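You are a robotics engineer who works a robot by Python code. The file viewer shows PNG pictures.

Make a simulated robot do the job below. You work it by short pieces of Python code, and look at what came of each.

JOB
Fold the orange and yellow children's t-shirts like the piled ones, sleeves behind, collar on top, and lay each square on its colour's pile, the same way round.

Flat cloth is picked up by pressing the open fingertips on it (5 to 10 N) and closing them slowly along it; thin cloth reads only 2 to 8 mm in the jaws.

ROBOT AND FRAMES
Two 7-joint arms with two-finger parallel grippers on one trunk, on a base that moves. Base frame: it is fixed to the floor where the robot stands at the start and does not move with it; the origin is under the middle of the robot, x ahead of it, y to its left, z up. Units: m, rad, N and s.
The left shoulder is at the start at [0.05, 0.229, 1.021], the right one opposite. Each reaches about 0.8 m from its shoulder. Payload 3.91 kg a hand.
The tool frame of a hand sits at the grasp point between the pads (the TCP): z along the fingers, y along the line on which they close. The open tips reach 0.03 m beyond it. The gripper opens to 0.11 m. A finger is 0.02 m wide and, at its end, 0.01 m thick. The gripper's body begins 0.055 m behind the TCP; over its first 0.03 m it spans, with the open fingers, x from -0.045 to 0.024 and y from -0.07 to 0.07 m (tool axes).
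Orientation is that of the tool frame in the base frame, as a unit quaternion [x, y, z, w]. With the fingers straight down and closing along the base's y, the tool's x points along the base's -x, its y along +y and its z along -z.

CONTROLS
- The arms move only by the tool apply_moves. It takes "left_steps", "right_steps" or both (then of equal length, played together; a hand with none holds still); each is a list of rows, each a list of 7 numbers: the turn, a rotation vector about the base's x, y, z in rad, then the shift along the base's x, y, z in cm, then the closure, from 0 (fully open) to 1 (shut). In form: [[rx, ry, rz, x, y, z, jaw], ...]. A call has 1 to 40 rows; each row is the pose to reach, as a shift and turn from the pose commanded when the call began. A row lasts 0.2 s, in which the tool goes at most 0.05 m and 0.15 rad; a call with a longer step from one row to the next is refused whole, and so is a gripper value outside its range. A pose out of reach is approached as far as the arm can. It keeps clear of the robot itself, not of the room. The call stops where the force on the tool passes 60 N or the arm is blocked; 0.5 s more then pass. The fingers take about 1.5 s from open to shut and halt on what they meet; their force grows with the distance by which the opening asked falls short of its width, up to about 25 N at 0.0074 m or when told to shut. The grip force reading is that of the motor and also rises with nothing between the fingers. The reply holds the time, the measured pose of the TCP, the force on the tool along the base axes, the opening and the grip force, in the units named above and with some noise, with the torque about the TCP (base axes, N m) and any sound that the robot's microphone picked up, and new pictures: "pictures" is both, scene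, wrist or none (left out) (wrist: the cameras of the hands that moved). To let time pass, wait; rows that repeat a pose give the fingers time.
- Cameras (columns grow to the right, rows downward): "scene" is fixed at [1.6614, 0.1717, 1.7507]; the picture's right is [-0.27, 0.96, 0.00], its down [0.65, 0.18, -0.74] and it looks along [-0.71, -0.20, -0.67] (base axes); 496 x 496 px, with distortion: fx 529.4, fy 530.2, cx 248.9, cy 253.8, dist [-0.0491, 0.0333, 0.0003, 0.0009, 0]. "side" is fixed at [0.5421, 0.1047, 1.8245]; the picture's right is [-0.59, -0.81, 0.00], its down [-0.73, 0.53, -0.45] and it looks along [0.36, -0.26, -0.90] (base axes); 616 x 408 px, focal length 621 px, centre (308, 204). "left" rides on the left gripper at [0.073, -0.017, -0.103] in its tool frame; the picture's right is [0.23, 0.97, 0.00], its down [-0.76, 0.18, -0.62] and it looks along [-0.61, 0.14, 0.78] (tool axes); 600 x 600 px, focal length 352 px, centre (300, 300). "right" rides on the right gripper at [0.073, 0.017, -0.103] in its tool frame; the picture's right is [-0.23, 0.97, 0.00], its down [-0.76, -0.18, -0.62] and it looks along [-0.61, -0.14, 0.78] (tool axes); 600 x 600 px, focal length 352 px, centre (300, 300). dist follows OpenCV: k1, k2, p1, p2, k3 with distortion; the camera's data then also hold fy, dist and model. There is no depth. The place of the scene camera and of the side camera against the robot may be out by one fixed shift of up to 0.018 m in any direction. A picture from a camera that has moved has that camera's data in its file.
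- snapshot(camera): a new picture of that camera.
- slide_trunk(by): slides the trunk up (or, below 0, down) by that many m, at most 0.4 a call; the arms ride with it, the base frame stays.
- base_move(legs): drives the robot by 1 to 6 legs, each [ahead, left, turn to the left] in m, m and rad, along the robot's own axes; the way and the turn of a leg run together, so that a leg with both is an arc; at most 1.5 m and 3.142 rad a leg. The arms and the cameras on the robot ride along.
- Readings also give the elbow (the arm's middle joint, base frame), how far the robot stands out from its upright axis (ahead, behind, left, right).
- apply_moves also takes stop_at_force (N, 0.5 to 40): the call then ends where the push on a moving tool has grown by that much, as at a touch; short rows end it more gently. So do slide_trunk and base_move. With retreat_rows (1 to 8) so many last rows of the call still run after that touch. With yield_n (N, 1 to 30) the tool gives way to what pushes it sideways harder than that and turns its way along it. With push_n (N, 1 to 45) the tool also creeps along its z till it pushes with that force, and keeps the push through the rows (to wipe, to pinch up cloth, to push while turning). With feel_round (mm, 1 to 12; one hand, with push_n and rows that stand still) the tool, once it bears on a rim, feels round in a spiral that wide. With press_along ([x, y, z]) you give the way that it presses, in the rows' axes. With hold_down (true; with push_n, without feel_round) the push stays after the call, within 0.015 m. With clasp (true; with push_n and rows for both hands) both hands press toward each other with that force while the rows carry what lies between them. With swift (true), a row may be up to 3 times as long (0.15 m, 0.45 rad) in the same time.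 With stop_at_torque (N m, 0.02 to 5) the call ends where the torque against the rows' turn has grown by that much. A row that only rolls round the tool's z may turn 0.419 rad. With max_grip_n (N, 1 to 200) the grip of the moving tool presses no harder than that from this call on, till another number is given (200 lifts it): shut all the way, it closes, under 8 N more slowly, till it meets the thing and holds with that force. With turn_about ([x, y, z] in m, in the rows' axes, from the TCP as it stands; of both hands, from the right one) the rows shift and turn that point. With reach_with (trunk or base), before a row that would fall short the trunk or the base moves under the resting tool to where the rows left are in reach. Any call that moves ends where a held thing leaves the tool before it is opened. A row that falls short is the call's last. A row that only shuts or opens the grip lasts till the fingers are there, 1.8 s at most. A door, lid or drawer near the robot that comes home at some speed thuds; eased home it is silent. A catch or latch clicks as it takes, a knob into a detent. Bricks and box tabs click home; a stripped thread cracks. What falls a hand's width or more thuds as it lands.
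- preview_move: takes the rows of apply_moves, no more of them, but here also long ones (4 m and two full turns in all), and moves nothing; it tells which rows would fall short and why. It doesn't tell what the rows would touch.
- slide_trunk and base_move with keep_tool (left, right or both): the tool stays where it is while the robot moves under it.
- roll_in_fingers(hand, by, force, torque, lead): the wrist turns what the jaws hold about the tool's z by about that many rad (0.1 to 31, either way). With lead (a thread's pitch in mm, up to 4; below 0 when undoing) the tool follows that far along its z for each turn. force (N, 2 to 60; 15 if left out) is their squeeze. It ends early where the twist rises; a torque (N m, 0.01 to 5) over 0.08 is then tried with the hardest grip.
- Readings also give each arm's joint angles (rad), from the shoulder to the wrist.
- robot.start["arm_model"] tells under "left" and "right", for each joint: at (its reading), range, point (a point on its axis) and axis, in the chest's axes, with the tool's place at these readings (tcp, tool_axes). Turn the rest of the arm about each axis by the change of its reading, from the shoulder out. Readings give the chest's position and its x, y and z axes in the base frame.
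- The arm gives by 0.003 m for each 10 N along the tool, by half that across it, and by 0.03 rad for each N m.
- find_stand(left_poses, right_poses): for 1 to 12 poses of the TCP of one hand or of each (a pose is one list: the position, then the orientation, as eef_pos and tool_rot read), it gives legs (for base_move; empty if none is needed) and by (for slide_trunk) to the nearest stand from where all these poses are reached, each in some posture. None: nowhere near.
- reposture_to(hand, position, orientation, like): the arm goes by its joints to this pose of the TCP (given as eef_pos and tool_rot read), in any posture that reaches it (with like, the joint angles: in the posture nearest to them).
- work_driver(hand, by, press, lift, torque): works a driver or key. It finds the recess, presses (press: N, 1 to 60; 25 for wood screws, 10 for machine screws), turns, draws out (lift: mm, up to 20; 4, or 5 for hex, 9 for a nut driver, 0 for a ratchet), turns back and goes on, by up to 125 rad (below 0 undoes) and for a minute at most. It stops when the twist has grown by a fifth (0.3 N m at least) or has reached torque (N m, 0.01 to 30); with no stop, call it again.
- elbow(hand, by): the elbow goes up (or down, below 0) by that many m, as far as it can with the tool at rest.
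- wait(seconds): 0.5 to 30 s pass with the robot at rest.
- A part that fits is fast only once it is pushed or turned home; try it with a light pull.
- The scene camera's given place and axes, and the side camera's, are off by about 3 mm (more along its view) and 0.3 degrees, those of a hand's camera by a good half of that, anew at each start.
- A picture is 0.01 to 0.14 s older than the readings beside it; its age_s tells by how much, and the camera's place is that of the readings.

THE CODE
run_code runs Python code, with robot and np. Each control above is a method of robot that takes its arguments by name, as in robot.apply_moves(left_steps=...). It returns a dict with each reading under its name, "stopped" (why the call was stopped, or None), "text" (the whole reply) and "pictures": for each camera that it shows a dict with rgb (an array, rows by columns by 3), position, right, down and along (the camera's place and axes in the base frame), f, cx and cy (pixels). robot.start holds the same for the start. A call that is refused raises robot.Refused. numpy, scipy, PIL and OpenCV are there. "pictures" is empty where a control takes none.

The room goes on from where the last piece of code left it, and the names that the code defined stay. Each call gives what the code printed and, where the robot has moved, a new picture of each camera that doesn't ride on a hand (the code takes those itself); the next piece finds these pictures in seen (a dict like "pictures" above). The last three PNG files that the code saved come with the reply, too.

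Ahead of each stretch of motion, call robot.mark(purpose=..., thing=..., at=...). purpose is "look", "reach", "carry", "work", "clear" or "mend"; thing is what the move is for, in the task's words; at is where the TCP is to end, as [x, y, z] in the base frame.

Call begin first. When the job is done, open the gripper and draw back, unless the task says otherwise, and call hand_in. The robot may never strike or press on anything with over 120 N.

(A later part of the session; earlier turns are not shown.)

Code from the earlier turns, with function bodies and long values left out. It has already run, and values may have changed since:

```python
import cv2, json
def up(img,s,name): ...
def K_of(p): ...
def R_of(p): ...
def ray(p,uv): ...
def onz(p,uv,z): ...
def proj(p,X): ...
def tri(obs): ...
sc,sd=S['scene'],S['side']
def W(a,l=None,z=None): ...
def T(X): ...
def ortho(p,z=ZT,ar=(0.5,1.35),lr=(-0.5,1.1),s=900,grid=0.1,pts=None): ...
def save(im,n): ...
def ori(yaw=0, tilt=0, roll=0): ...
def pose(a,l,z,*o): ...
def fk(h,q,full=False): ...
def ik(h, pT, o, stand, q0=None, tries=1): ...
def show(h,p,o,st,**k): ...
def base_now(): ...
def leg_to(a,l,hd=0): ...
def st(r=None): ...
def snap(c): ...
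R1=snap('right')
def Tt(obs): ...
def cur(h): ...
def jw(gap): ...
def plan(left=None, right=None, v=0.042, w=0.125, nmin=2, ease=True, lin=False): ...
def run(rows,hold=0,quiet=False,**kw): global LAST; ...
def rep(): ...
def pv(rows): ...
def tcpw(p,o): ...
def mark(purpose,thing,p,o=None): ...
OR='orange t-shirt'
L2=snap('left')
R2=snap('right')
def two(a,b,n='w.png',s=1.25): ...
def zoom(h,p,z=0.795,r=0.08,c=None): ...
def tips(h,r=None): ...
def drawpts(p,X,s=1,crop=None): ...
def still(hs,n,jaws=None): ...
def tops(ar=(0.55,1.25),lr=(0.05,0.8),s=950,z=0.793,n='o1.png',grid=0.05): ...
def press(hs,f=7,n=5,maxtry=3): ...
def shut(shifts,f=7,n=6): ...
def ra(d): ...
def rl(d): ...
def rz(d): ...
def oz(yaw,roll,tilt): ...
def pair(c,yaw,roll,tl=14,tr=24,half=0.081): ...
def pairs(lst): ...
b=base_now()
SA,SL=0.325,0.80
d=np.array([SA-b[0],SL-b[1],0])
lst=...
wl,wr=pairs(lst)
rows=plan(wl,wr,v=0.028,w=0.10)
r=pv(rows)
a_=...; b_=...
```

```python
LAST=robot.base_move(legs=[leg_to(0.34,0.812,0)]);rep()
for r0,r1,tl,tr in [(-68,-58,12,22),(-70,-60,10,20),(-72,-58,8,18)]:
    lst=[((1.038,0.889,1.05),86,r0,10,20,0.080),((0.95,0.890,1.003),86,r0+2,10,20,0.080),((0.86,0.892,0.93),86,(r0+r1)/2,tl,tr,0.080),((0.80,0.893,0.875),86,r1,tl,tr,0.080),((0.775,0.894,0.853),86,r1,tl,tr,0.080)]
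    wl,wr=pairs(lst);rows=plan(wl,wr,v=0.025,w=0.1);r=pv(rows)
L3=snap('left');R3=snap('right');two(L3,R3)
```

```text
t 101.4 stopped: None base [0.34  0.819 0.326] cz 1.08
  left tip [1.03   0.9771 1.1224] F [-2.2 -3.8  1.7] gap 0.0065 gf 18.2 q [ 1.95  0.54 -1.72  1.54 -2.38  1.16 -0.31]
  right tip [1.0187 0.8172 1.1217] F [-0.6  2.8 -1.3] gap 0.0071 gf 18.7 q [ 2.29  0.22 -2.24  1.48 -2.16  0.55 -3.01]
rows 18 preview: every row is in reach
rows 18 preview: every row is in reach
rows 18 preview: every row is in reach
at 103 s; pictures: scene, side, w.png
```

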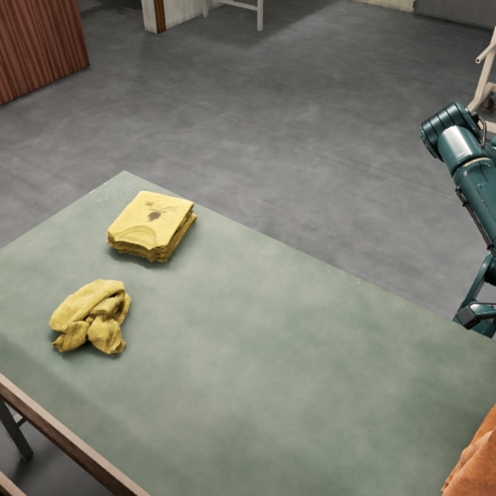

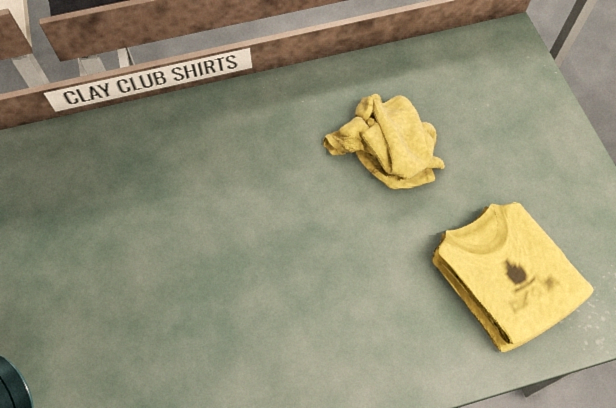

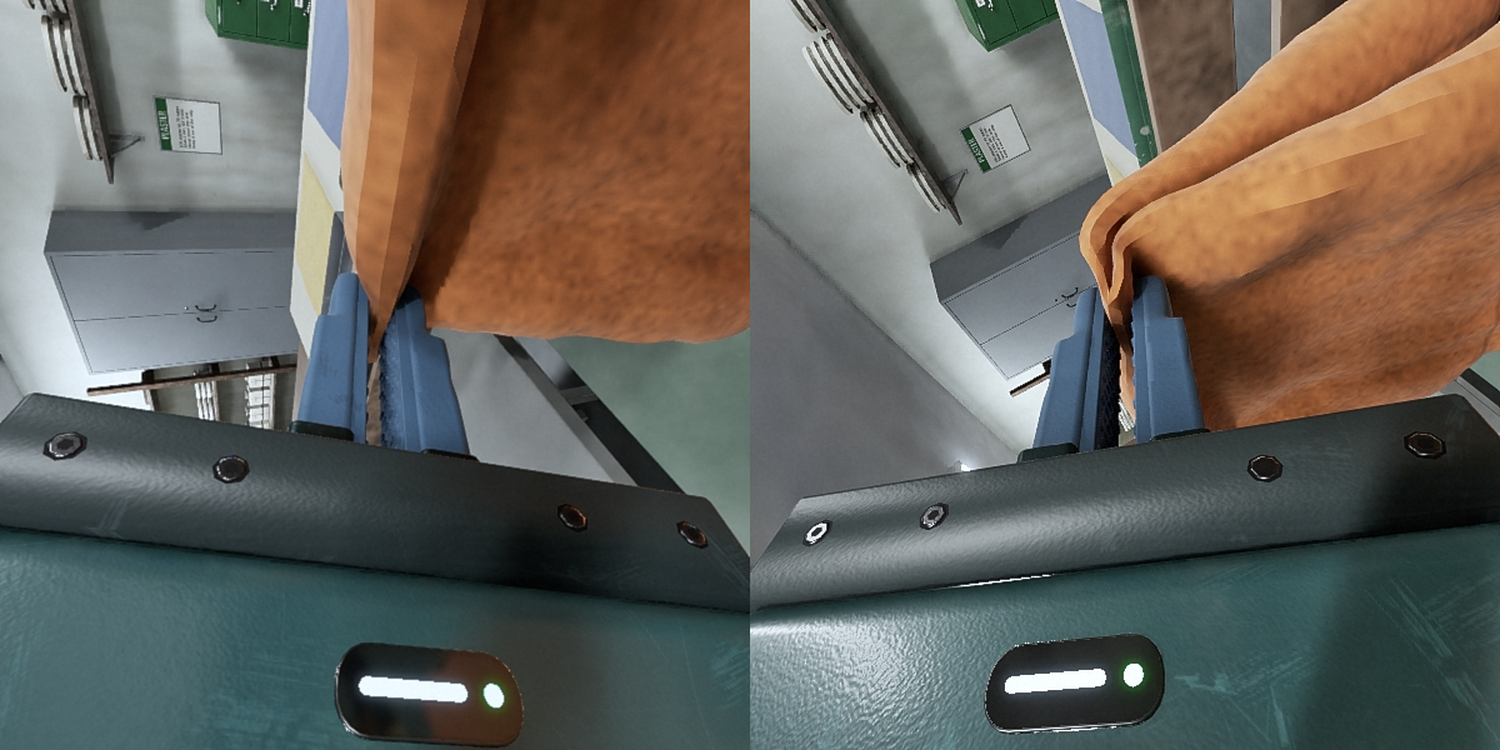

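```python
r0,r1,tl,tr=-68,-58,12,22
lst=[((1.038,0.889,1.05),86,r0,10,20,0.080),((0.95,0.890,1.003),86,r0+2,11,21,0.080),((0.86,0.892,0.93),86,(r0+r1)/2,tl,tr,0.080),((0.81,0.893,0.885),86,r1,tl,tr,0.080)]
wl,wr=pairs(lst);run(plan(wl,wr,v=0.025,w=0.1))
L3=snap('left');R3=snap('right');two(L3,R3)
a_=snap('scene');up(np.hstack([sc['rgb'][370:496,410:496],a_['rgb'][370:496,410:496]]),6,'a.png')
```

```text
t 110.6 stopped: None base [0.34  0.818 0.326] cz 1.0804
  left tip [0.8158 0.9715 0.8851] F [-1.3 -3.2  1.6] gap 0.0063 gf 18.1 q [ 1.61  0.68 -1.95  2.33 -2.77  1.66  0.26]
  right tip [0.8042 0.8121 0.8849] F [-0.4  1.7 -0.5] gap 0.0071 gf 18.3 q [ 1.9   0.35 -2.22  2.27 -2.84  1.22 -2.4 ]
  > left joints allow a turn about the tool's z of: [3.84, -2.967]
  > right joints allow a turn about the tool's z of: [5.585, -1.047]
at 112 s; pictures: scene, side, w.png, a.png
```

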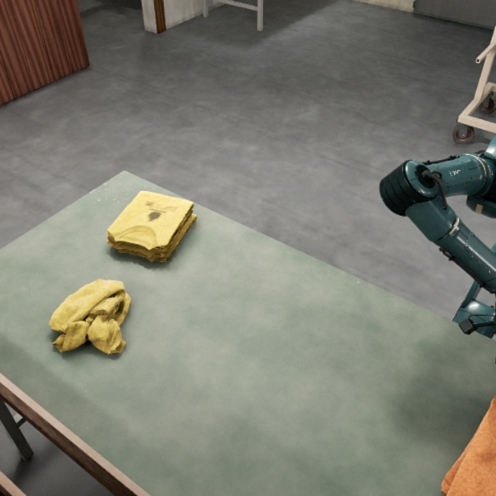

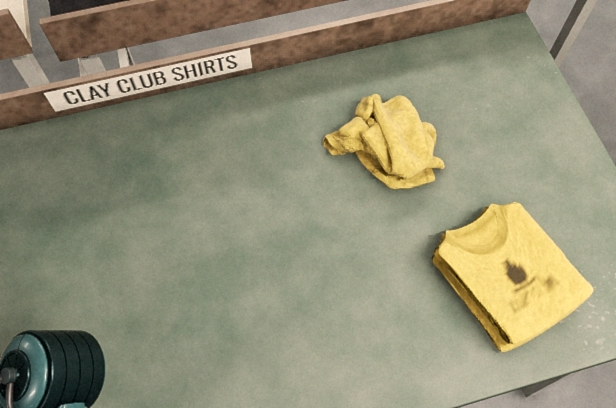

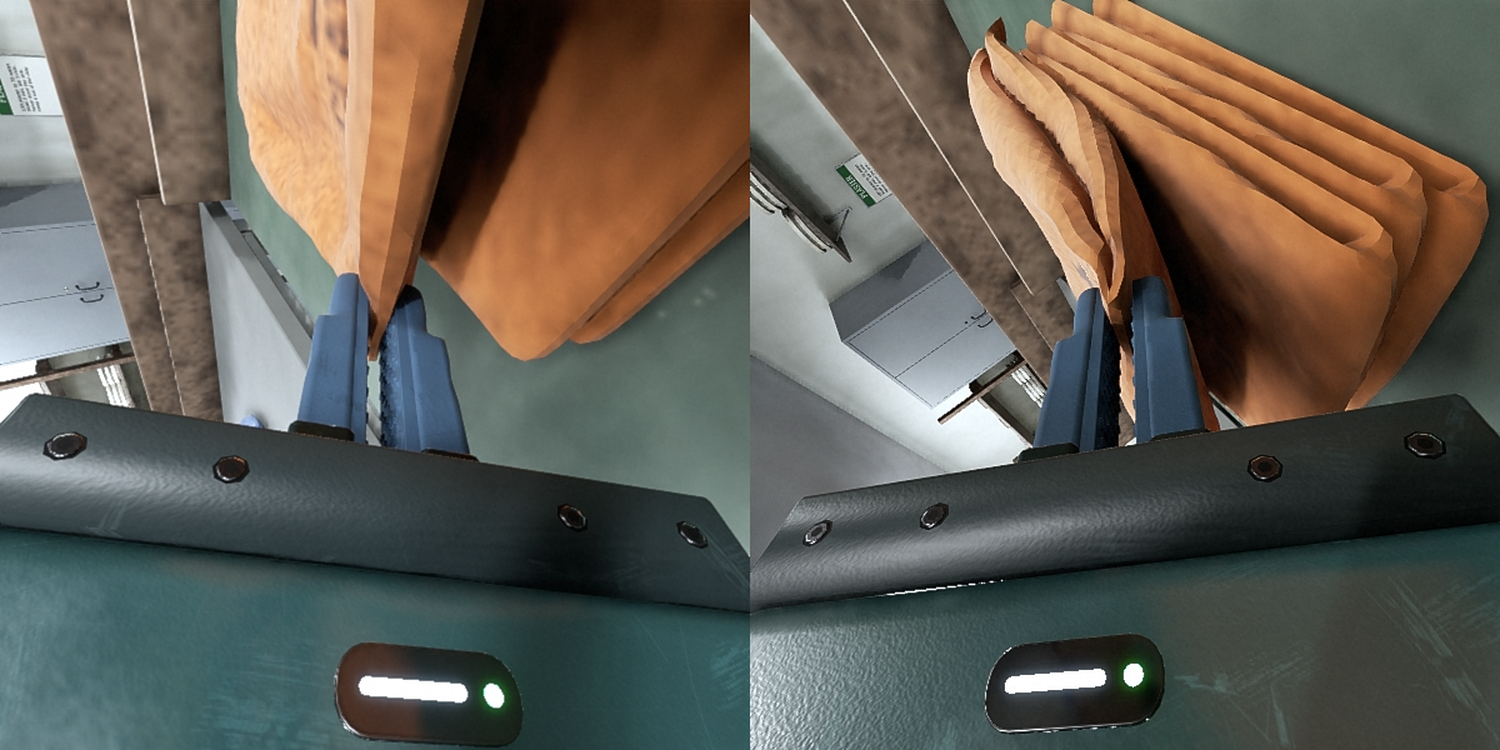

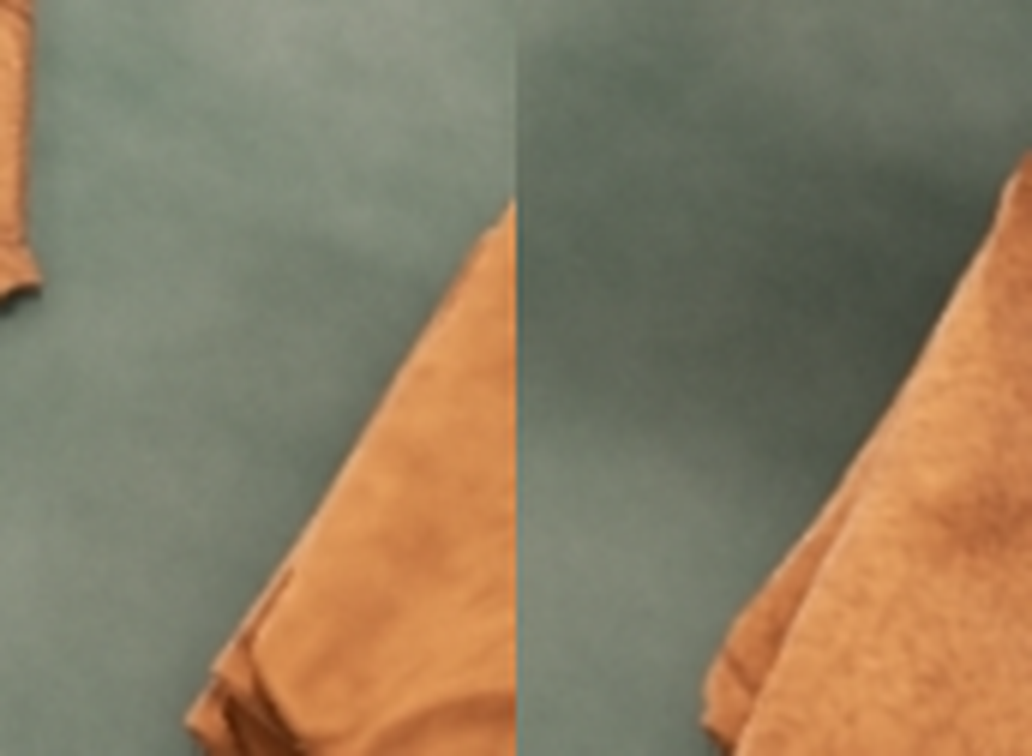

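```python
pts=[cur('left')[0],cur('right')[0]]
save(np.hstack([ortho(L3,0.830,(0.7,1.06),(0.72,1.06),2000,0.05,pts),ortho(R3,0.828,(0.7,1.06),(0.72,1.06),2000,0.05,pts)]),'o1.png')
print(T(L3['position']),T(R3['position']))
```

```text
[0.72051817 0.87953634 0.9601    ] [0.70474982 0.70246675 0.9232    ]
at 112 s; pictures: o1.png
```

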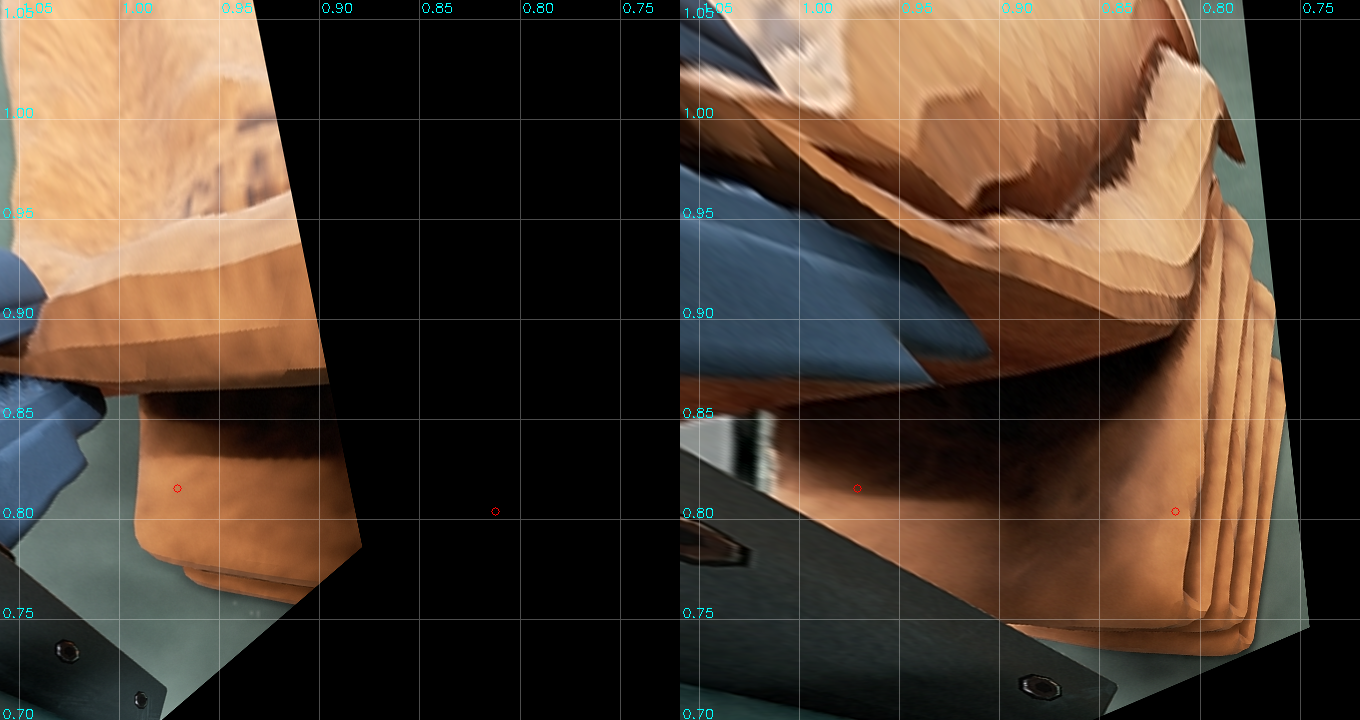

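```python
for r1 in [-56,-52,-48]:
    wl=[((0.796,0.974,0.860),oz(86,r1,12),1),((0.787,0.975,0.849),oz(86,r1,12),1)]
    wr=[((0.776,0.815,0.859),oz(86,r1,22),1),((0.766,0.816,0.847),oz(86,r1,22),1)]
    rows=plan(wl,wr,v=0.02,w=0.1);r=pv(rows)
    if 'every row' in r['text']: run(rows);break
L3=snap('left');R3=snap('right');two(L3,R3)
a_=snap('scene');up(np.hstack([sc['rgb'][370:496,410:496],a_['rgb'][370:496,410:496]]),6,'a.png')
```

```text
rows 5 preview: every row is in reach
t 117.9 stopped: None base [0.34  0.818 0.326] cz 1.0798
  left tip [0.7878 0.9745 0.8546] F [ 0.7 -2.1 13.6] gap 0.0065 gf 18.5 q [ 1.56  0.66 -2.02  2.38 -2.83  1.71  0.33]
  right tip [0.7661 0.8157 0.8473] F [ 0.3  1.  -0.3] gap 0.0071 gf 18.6 q [ 2.1  -0.05 -2.51  2.31 -2.86  1.23 -1.87]
  > left joints allow a turn about the tool's z of: [3.84, -2.793]
  > right joints allow a turn about the tool's z of: [5.061, -1.222]
at 119 s; pictures: scene, side, w.png, a.png
```

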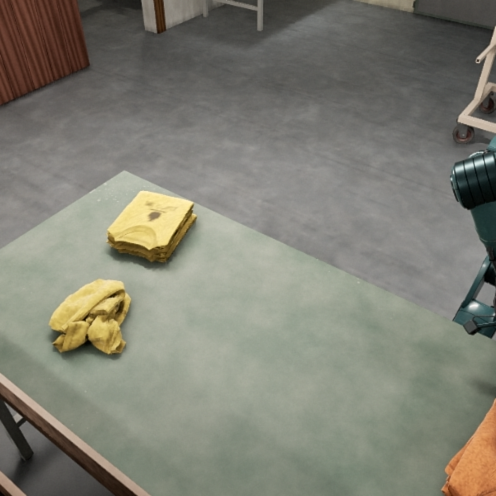

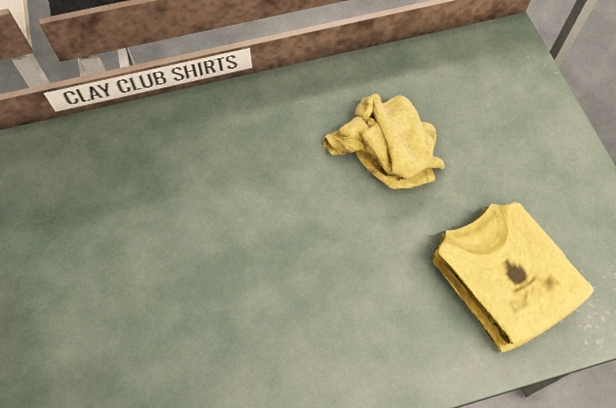

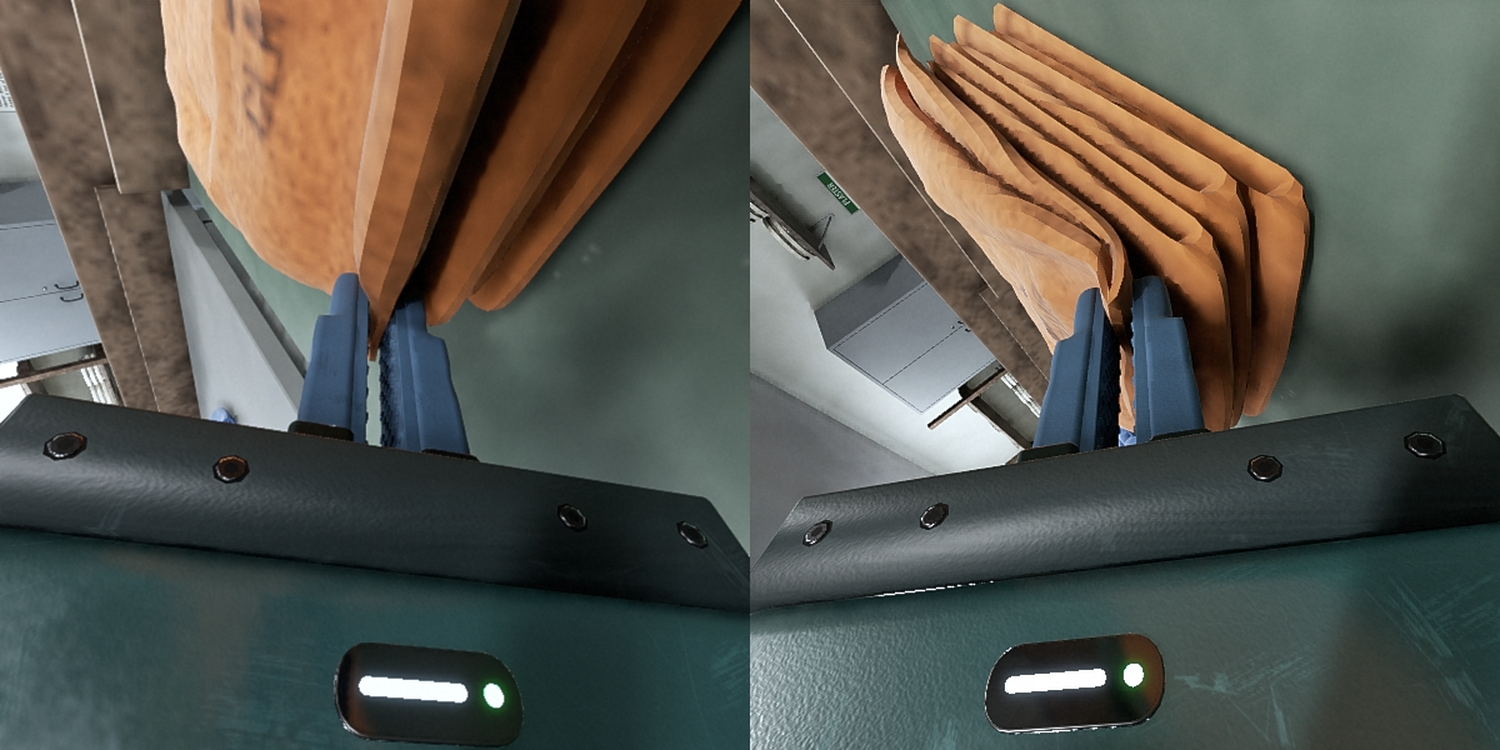

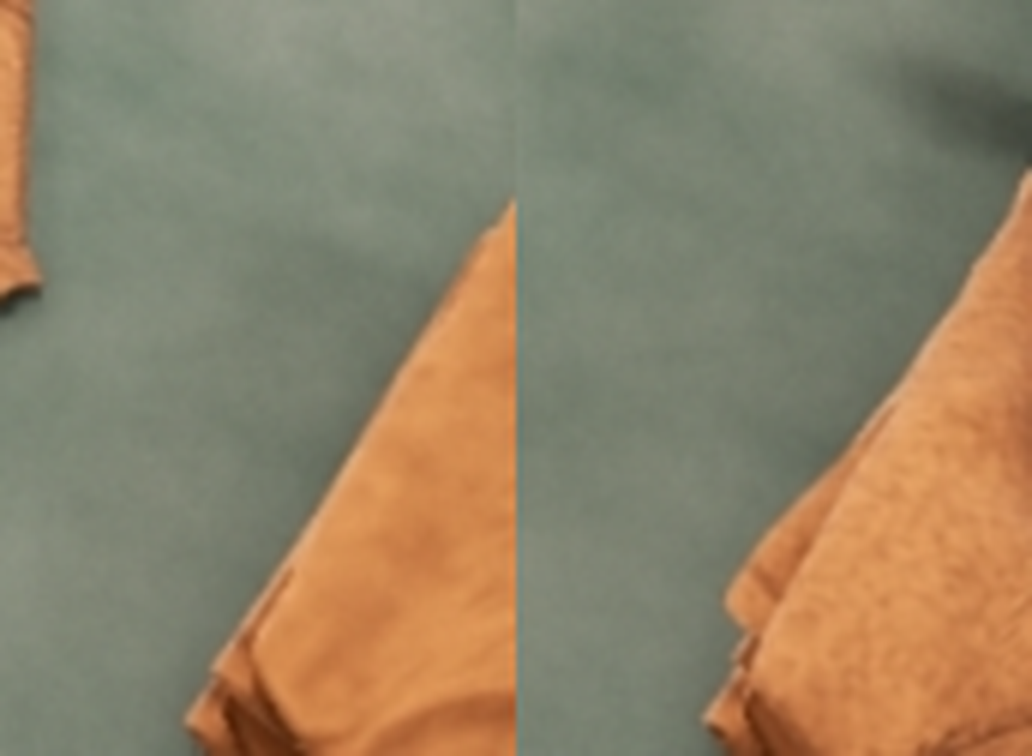

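```python
mark('clear',OR,(0.72,0.98,1.05))
wl=[((0.786,0.975,0.868),oz(86,-56,12),jw(0.022)),((0.752,0.975,0.878),oz(86,-48,12),None)]
wr=[((0.765,0.816,0.857),oz(86,-55,22),jw(0.022)),((0.732,0.812,0.868),oz(84,-46,22),None)]
rows=plan(wl,wr,v=0.015,w=0.08,nmin=5);r=pv(rows)
if 'every row' in r['text']:
    rows={k_:[v_[0][:6]+[jw(0.022)]]+[x[:6]+[jw(0.022)] for x in v_] for k_,v_ in rows.items()}
    run(rows)
    wl=[((0.725,0.975,0.94),oz(60,-28,8),jw(0.05)),((0.72,0.97,1.06),ori(0,0),jw(0.11))]
    wr=[((0.705,0.78,0.93),oz(55,-28,15),jw(0.05)),((0.72,0.62,1.03),ori(0,0),jw(0.06))]
    rows=plan(wl,wr);r=pv(rows)
    if 'every row' in r['text']: run(rows)
L3=snap('left');R3=snap('right');two(L3,R3)
```

```text
rows 6 preview: every row is in reach
t 121.4 stopped: None base [0.34  0.818 0.326] cz 1.0802
  left tip [0.7513 0.9776 0.8722] F [-1.8 -1.2  1.5] gap 0.0214 gf 0.0 q [ 1.63  0.7  -1.9   2.48 -2.52  1.73  0.26]
  right tip [0.7324 0.8127 0.868 ] F [-0.4 -0.5 -0.5] gap 0.0221 gf 0.0 q [ 2.11  0.17 -2.3   2.42 -2.63  1.14 -2.09]
  > left joints allow a turn about the tool's z of: [3.84, -3.142]
  > right joints allow a turn about the tool's z of: [6.109, -1.571]
rows 17 preview: left hand would fall short: row 2, 3, 4 (row 2: joint 4 at its end (1 is at the shoulder); short by 0.006 m and 0.035 rad; another posture of the arm reaches the last pose; with reach_with the robot looks for a place from which the rows are in reach)
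at 121 s; pictures: scene, side, w.png
```

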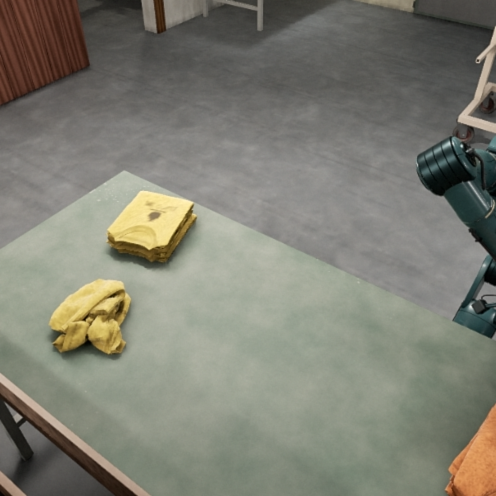

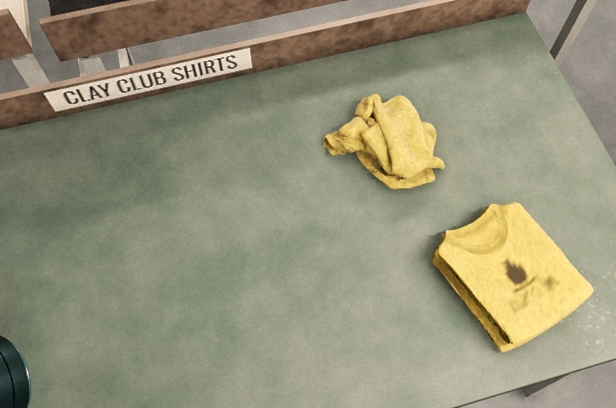

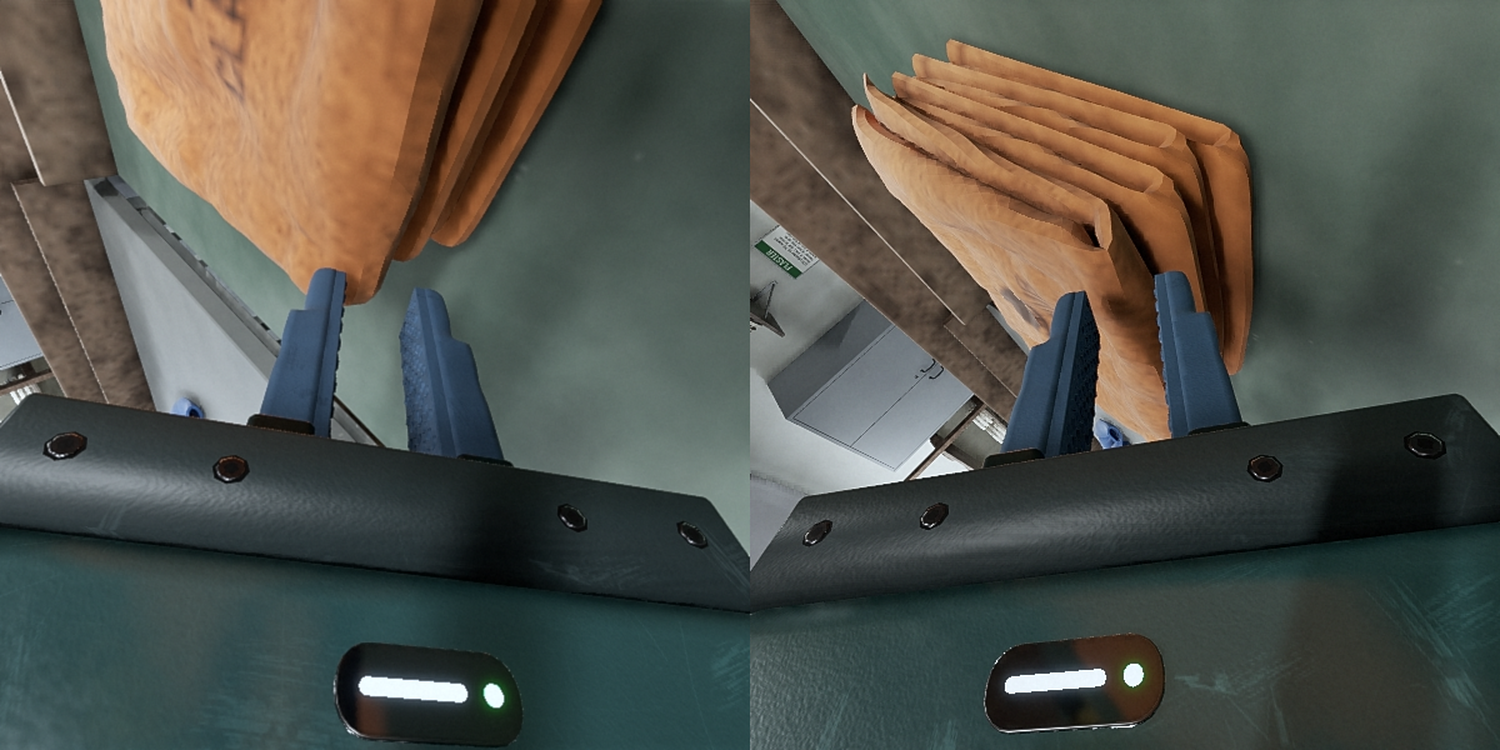

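```python
wl=[((0.752,0.975,0.95),oz(60,-25,8),jw(0.05)),((0.76,0.93,1.06),ori(0,0),jw(0.11))]
wr=[((0.715,0.78,0.93),oz(55,-28,15),jw(0.05)),((0.74,0.62,1.03),ori(0,0),jw(0.06))]
rows=plan(wl,wr);r=pv(rows)
if 'every row' in r['text']: run(rows)
L4=snap('left');R4=snap('right');two(L4,R4)
save(np.hstack([ortho(L2,0.835,(0.7,1.06),(0.72,1.06),2000,0.05),ortho(L4,0.862,(0.7,1.06),(0.72,1.06),2000,0.05)]),'o1.png')
```

```text
rows 17 preview: every row is in reach
t 125.4 stopped: None base [0.34  0.818 0.326] cz 1.0795
  left tip [0.7602 0.9292 1.0603] F [-0.6 -1.   0.5] gap 0.1077 gf 0.0 q [ 2.02  0.55 -1.51  1.67 -1.15  1.81 -1.95]
  right tip [0.7393 0.6194 1.0298] F [-0.2 -0.1 -0.1] gap 0.0592 gf 0.1 q [ 2.4   0.78 -2.05  1.89 -1.    1.56 -2.17]
  > left joints allow a turn about the tool's z of: [1.047, -5.411]
  > right joints allow a turn about the tool's z of: [5.411, -0.873]
at 125 s; pictures: scene, side, w.png, o1.png
```

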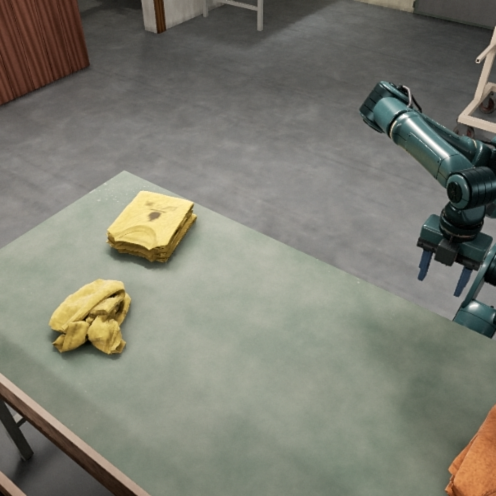

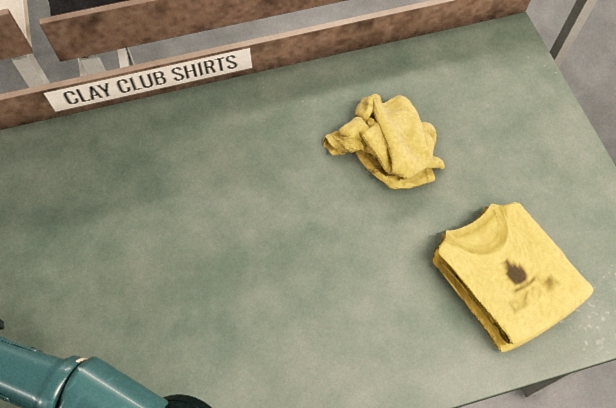

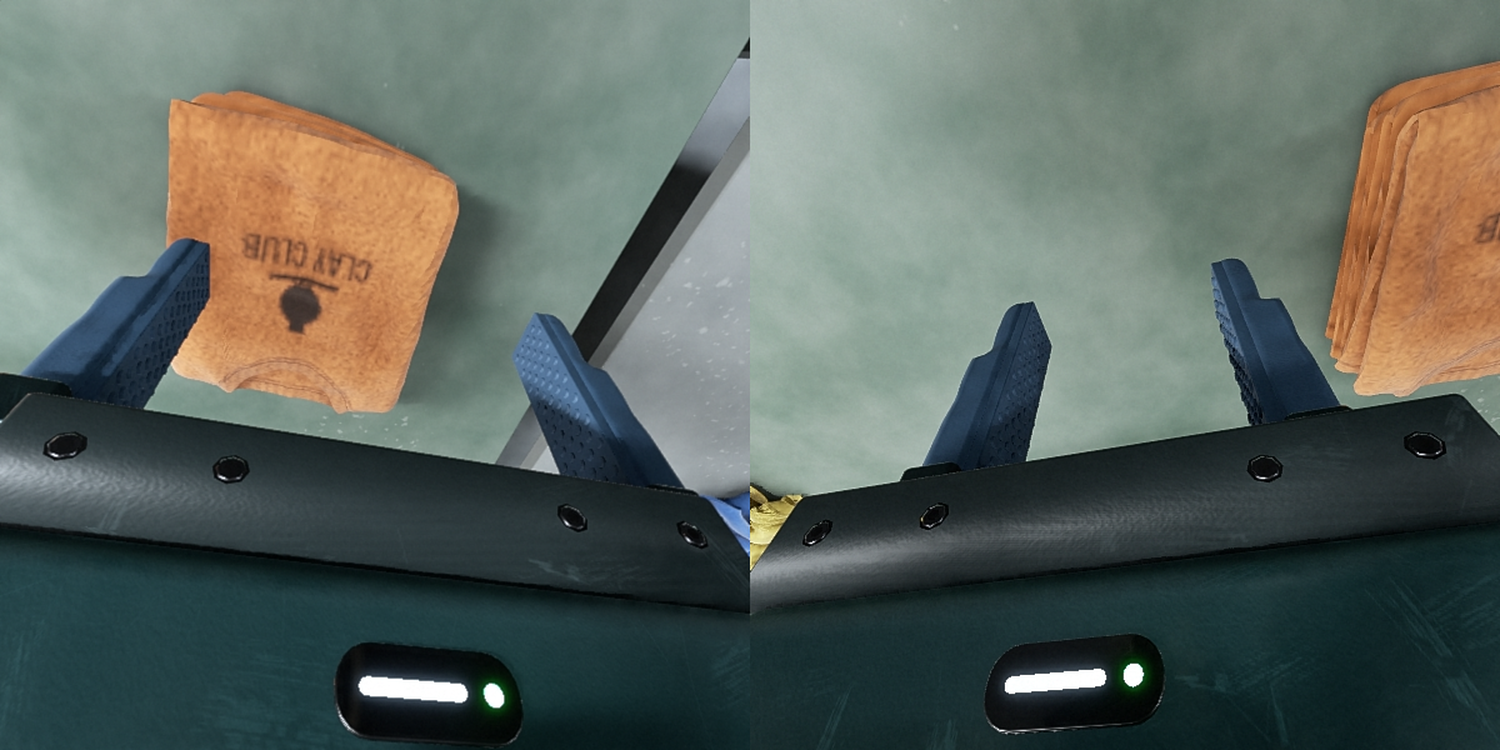

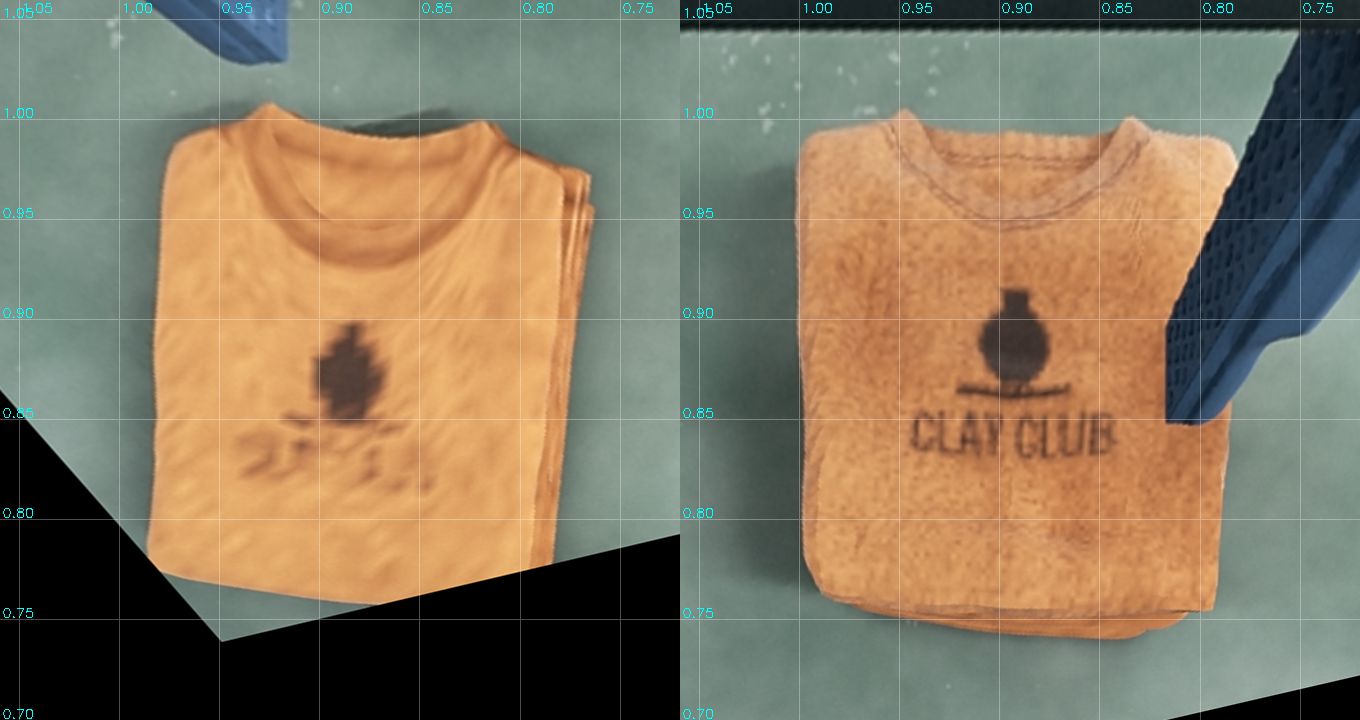

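```python
def avg(c,n=4):
    P=[snap(c) for i in range(n)];p=dict(P[0]);p['rgb']=np.mean([q['rgb'] for q in P],axis=0).round().astype(np.uint8);return p
def crop(p,x0,y0,x1,y1,s): return cv2.resize(p['rgb'][y0:y1,x0:x1],None,fx=s,fy=s,interpolation=cv2.INTER_CUBIC)
A=avg('scene');B=avg('side')
save(crop(A,35,265,145,365,9),'a.png');save(crop(B,312,82,457,200,8),'b.png')
save(np.hstack([crop(R1,0,200,200,400,1)[:0].reshape(0,0,3)]) if False else crop(R2,50,260,260,400,5),'c.png')
```

```text
at 125 s; pictures: a.png, b.png, c.png
```

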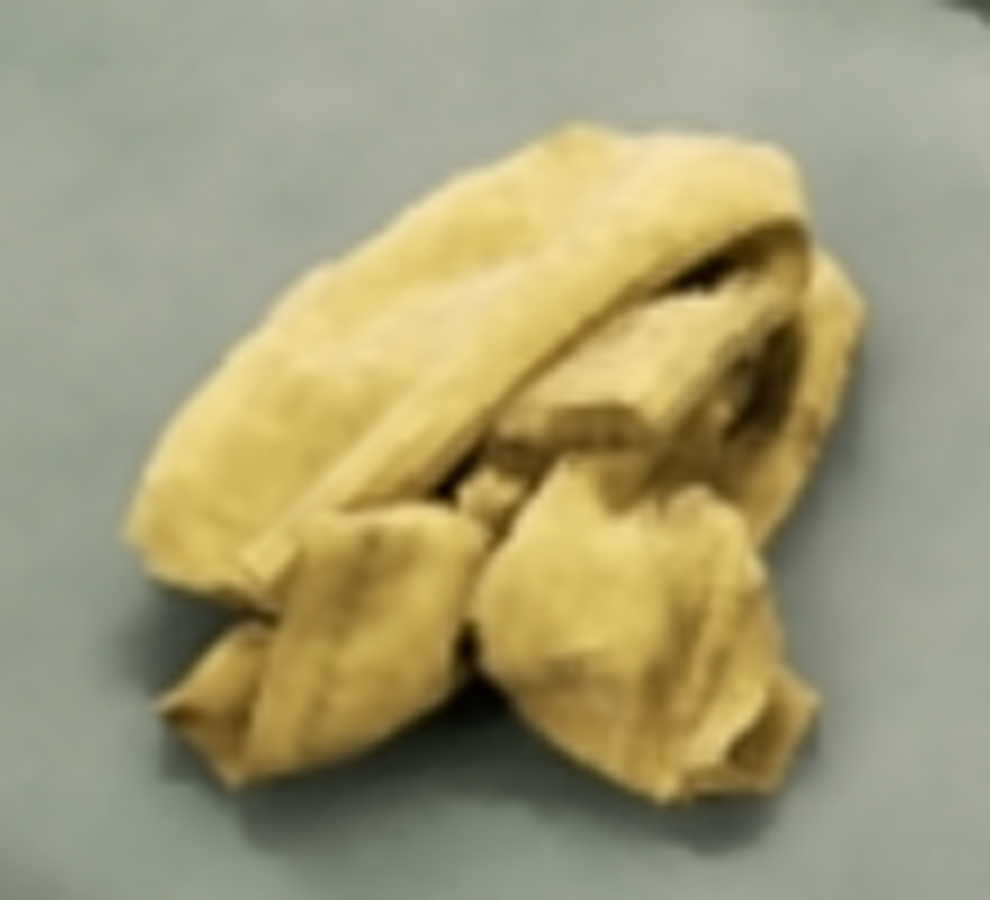

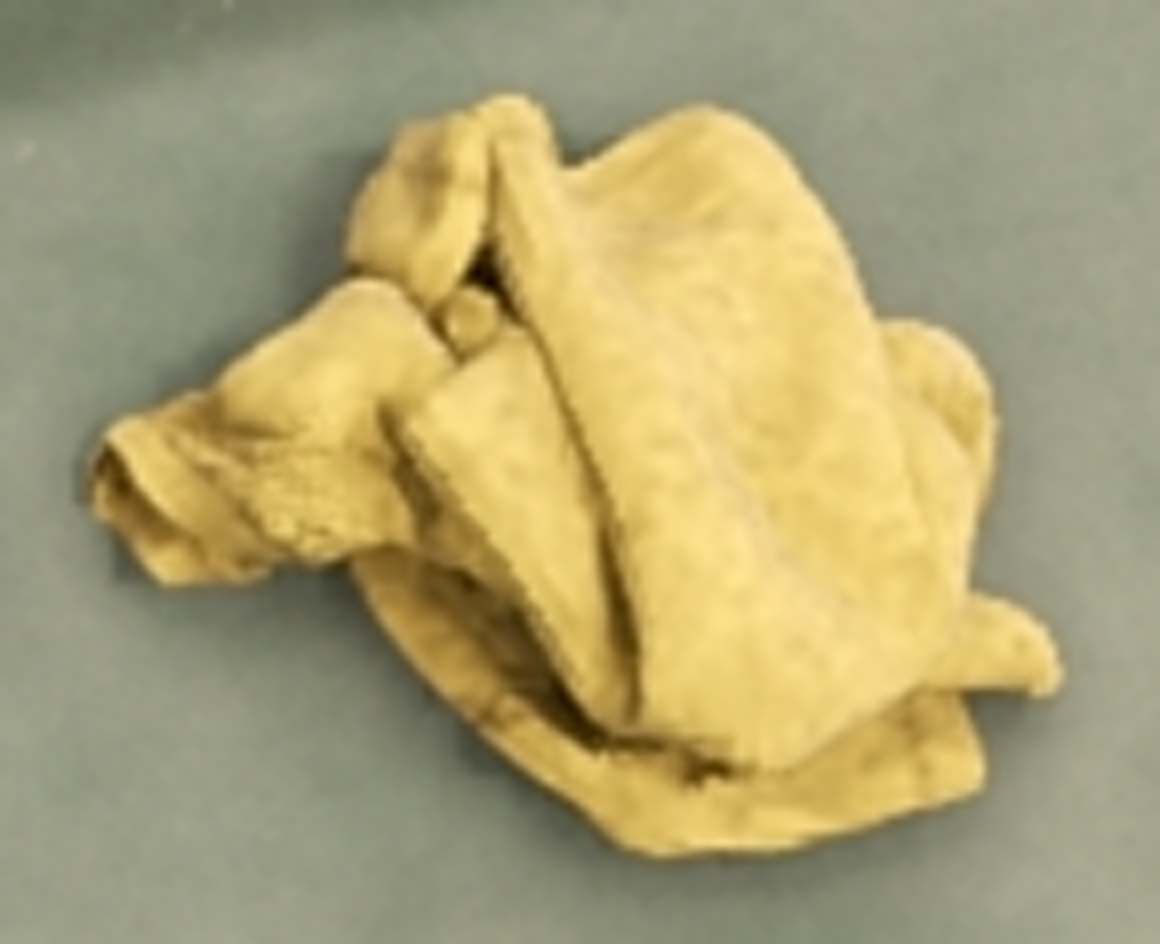

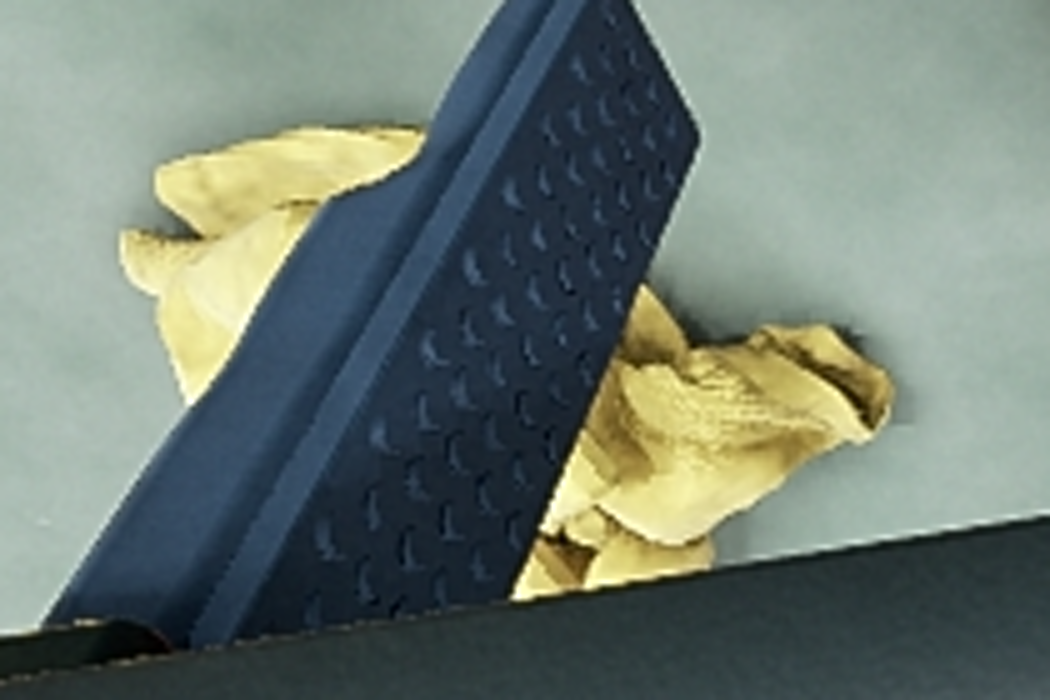

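```python
YE='yellow t-shirt'
mark('reach',YE,(0.81,0.15,1.06))
LAST=robot.base_move(legs=[leg_to(0.33,0.30,0),[0.06,-0.25,0]]);rep()
L5=snap('left');R5=snap('right');two(L5,R5)
```

```text
t 133.2 stopped: None base [ 0.38   0.034 -0.706] cz 1.0792
  left tip [0.8027 0.1403 1.0599] F [-0.4  0.1 -0.1] gap 0.1077 gf 0.1 q [ 2.02  0.55 -1.51  1.68 -1.15  1.81 -1.95]
  right tip [ 0.7777 -0.1694  1.0297] F [-0.1 -0.3  0. ] gap 0.0592 gf 0.2 q [ 2.4   0.78 -2.05  1.89 -1.    1.56 -2.17]
at 133 s; pictures: scene, side, w.png
```

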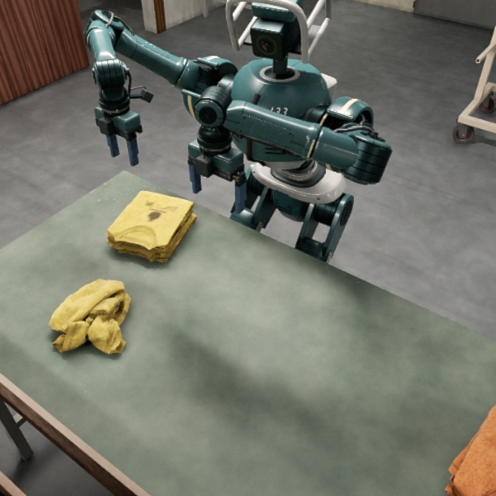

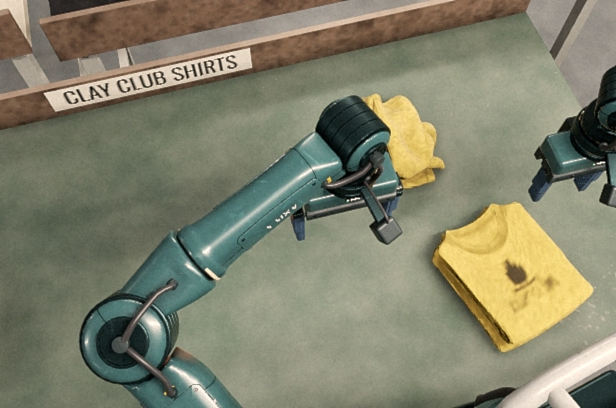

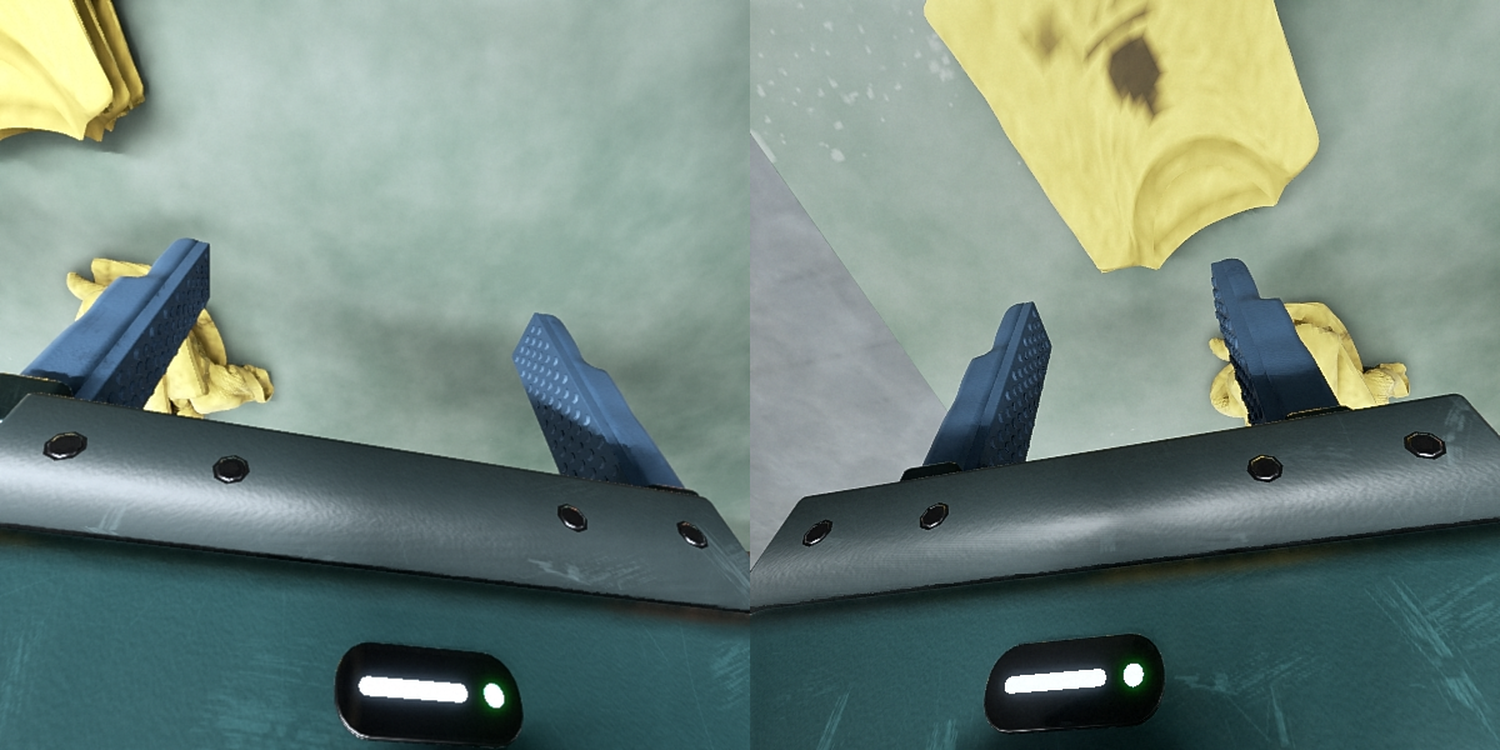

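```python
mark('reach',YE,(1.04,0.13,0.92),ori(0,20))
wl=[((1.02,0.135,0.93),ori(0,18),jw(0.07))]
wr=[((1.02,-0.05,0.95),ori(0,14),0)]
rows=plan(wl,wr);r=pv(rows)
if 'every row' in r['text']: run(rows)
L5=snap('left');R5=snap('right');up(L5['rgb'][:420],2.4,'a.png');up(R5['rgb'][:420],2.4,'b.png')
```

```text
rows 9 preview: every row is in reach
t 135.4 stopped: None base [ 0.38   0.033 -0.706] cz 1.0796
  left tip [1.0201 0.1353 0.9296] F [-1.3 -0.7  0.5] gap 0.0716 gf 0.2 q [ 1.74  0.32 -1.68  1.12 -1.63  1.38 -2.31]
  right tip [ 1.0195 -0.0499  0.9499] F [-0.3 -0.2 -0.1] gap 0.1077 gf 0.1 q [ 1.93  0.13 -2.04  0.92 -1.18  1.29 -2.45]
  > left joints allow a turn about the tool's z of: [0.698, -5.236]
  > right joints allow a turn about the tool's z of: [5.585, -0.524]
at 135 s; pictures: scene, side, a.png, b.png
```

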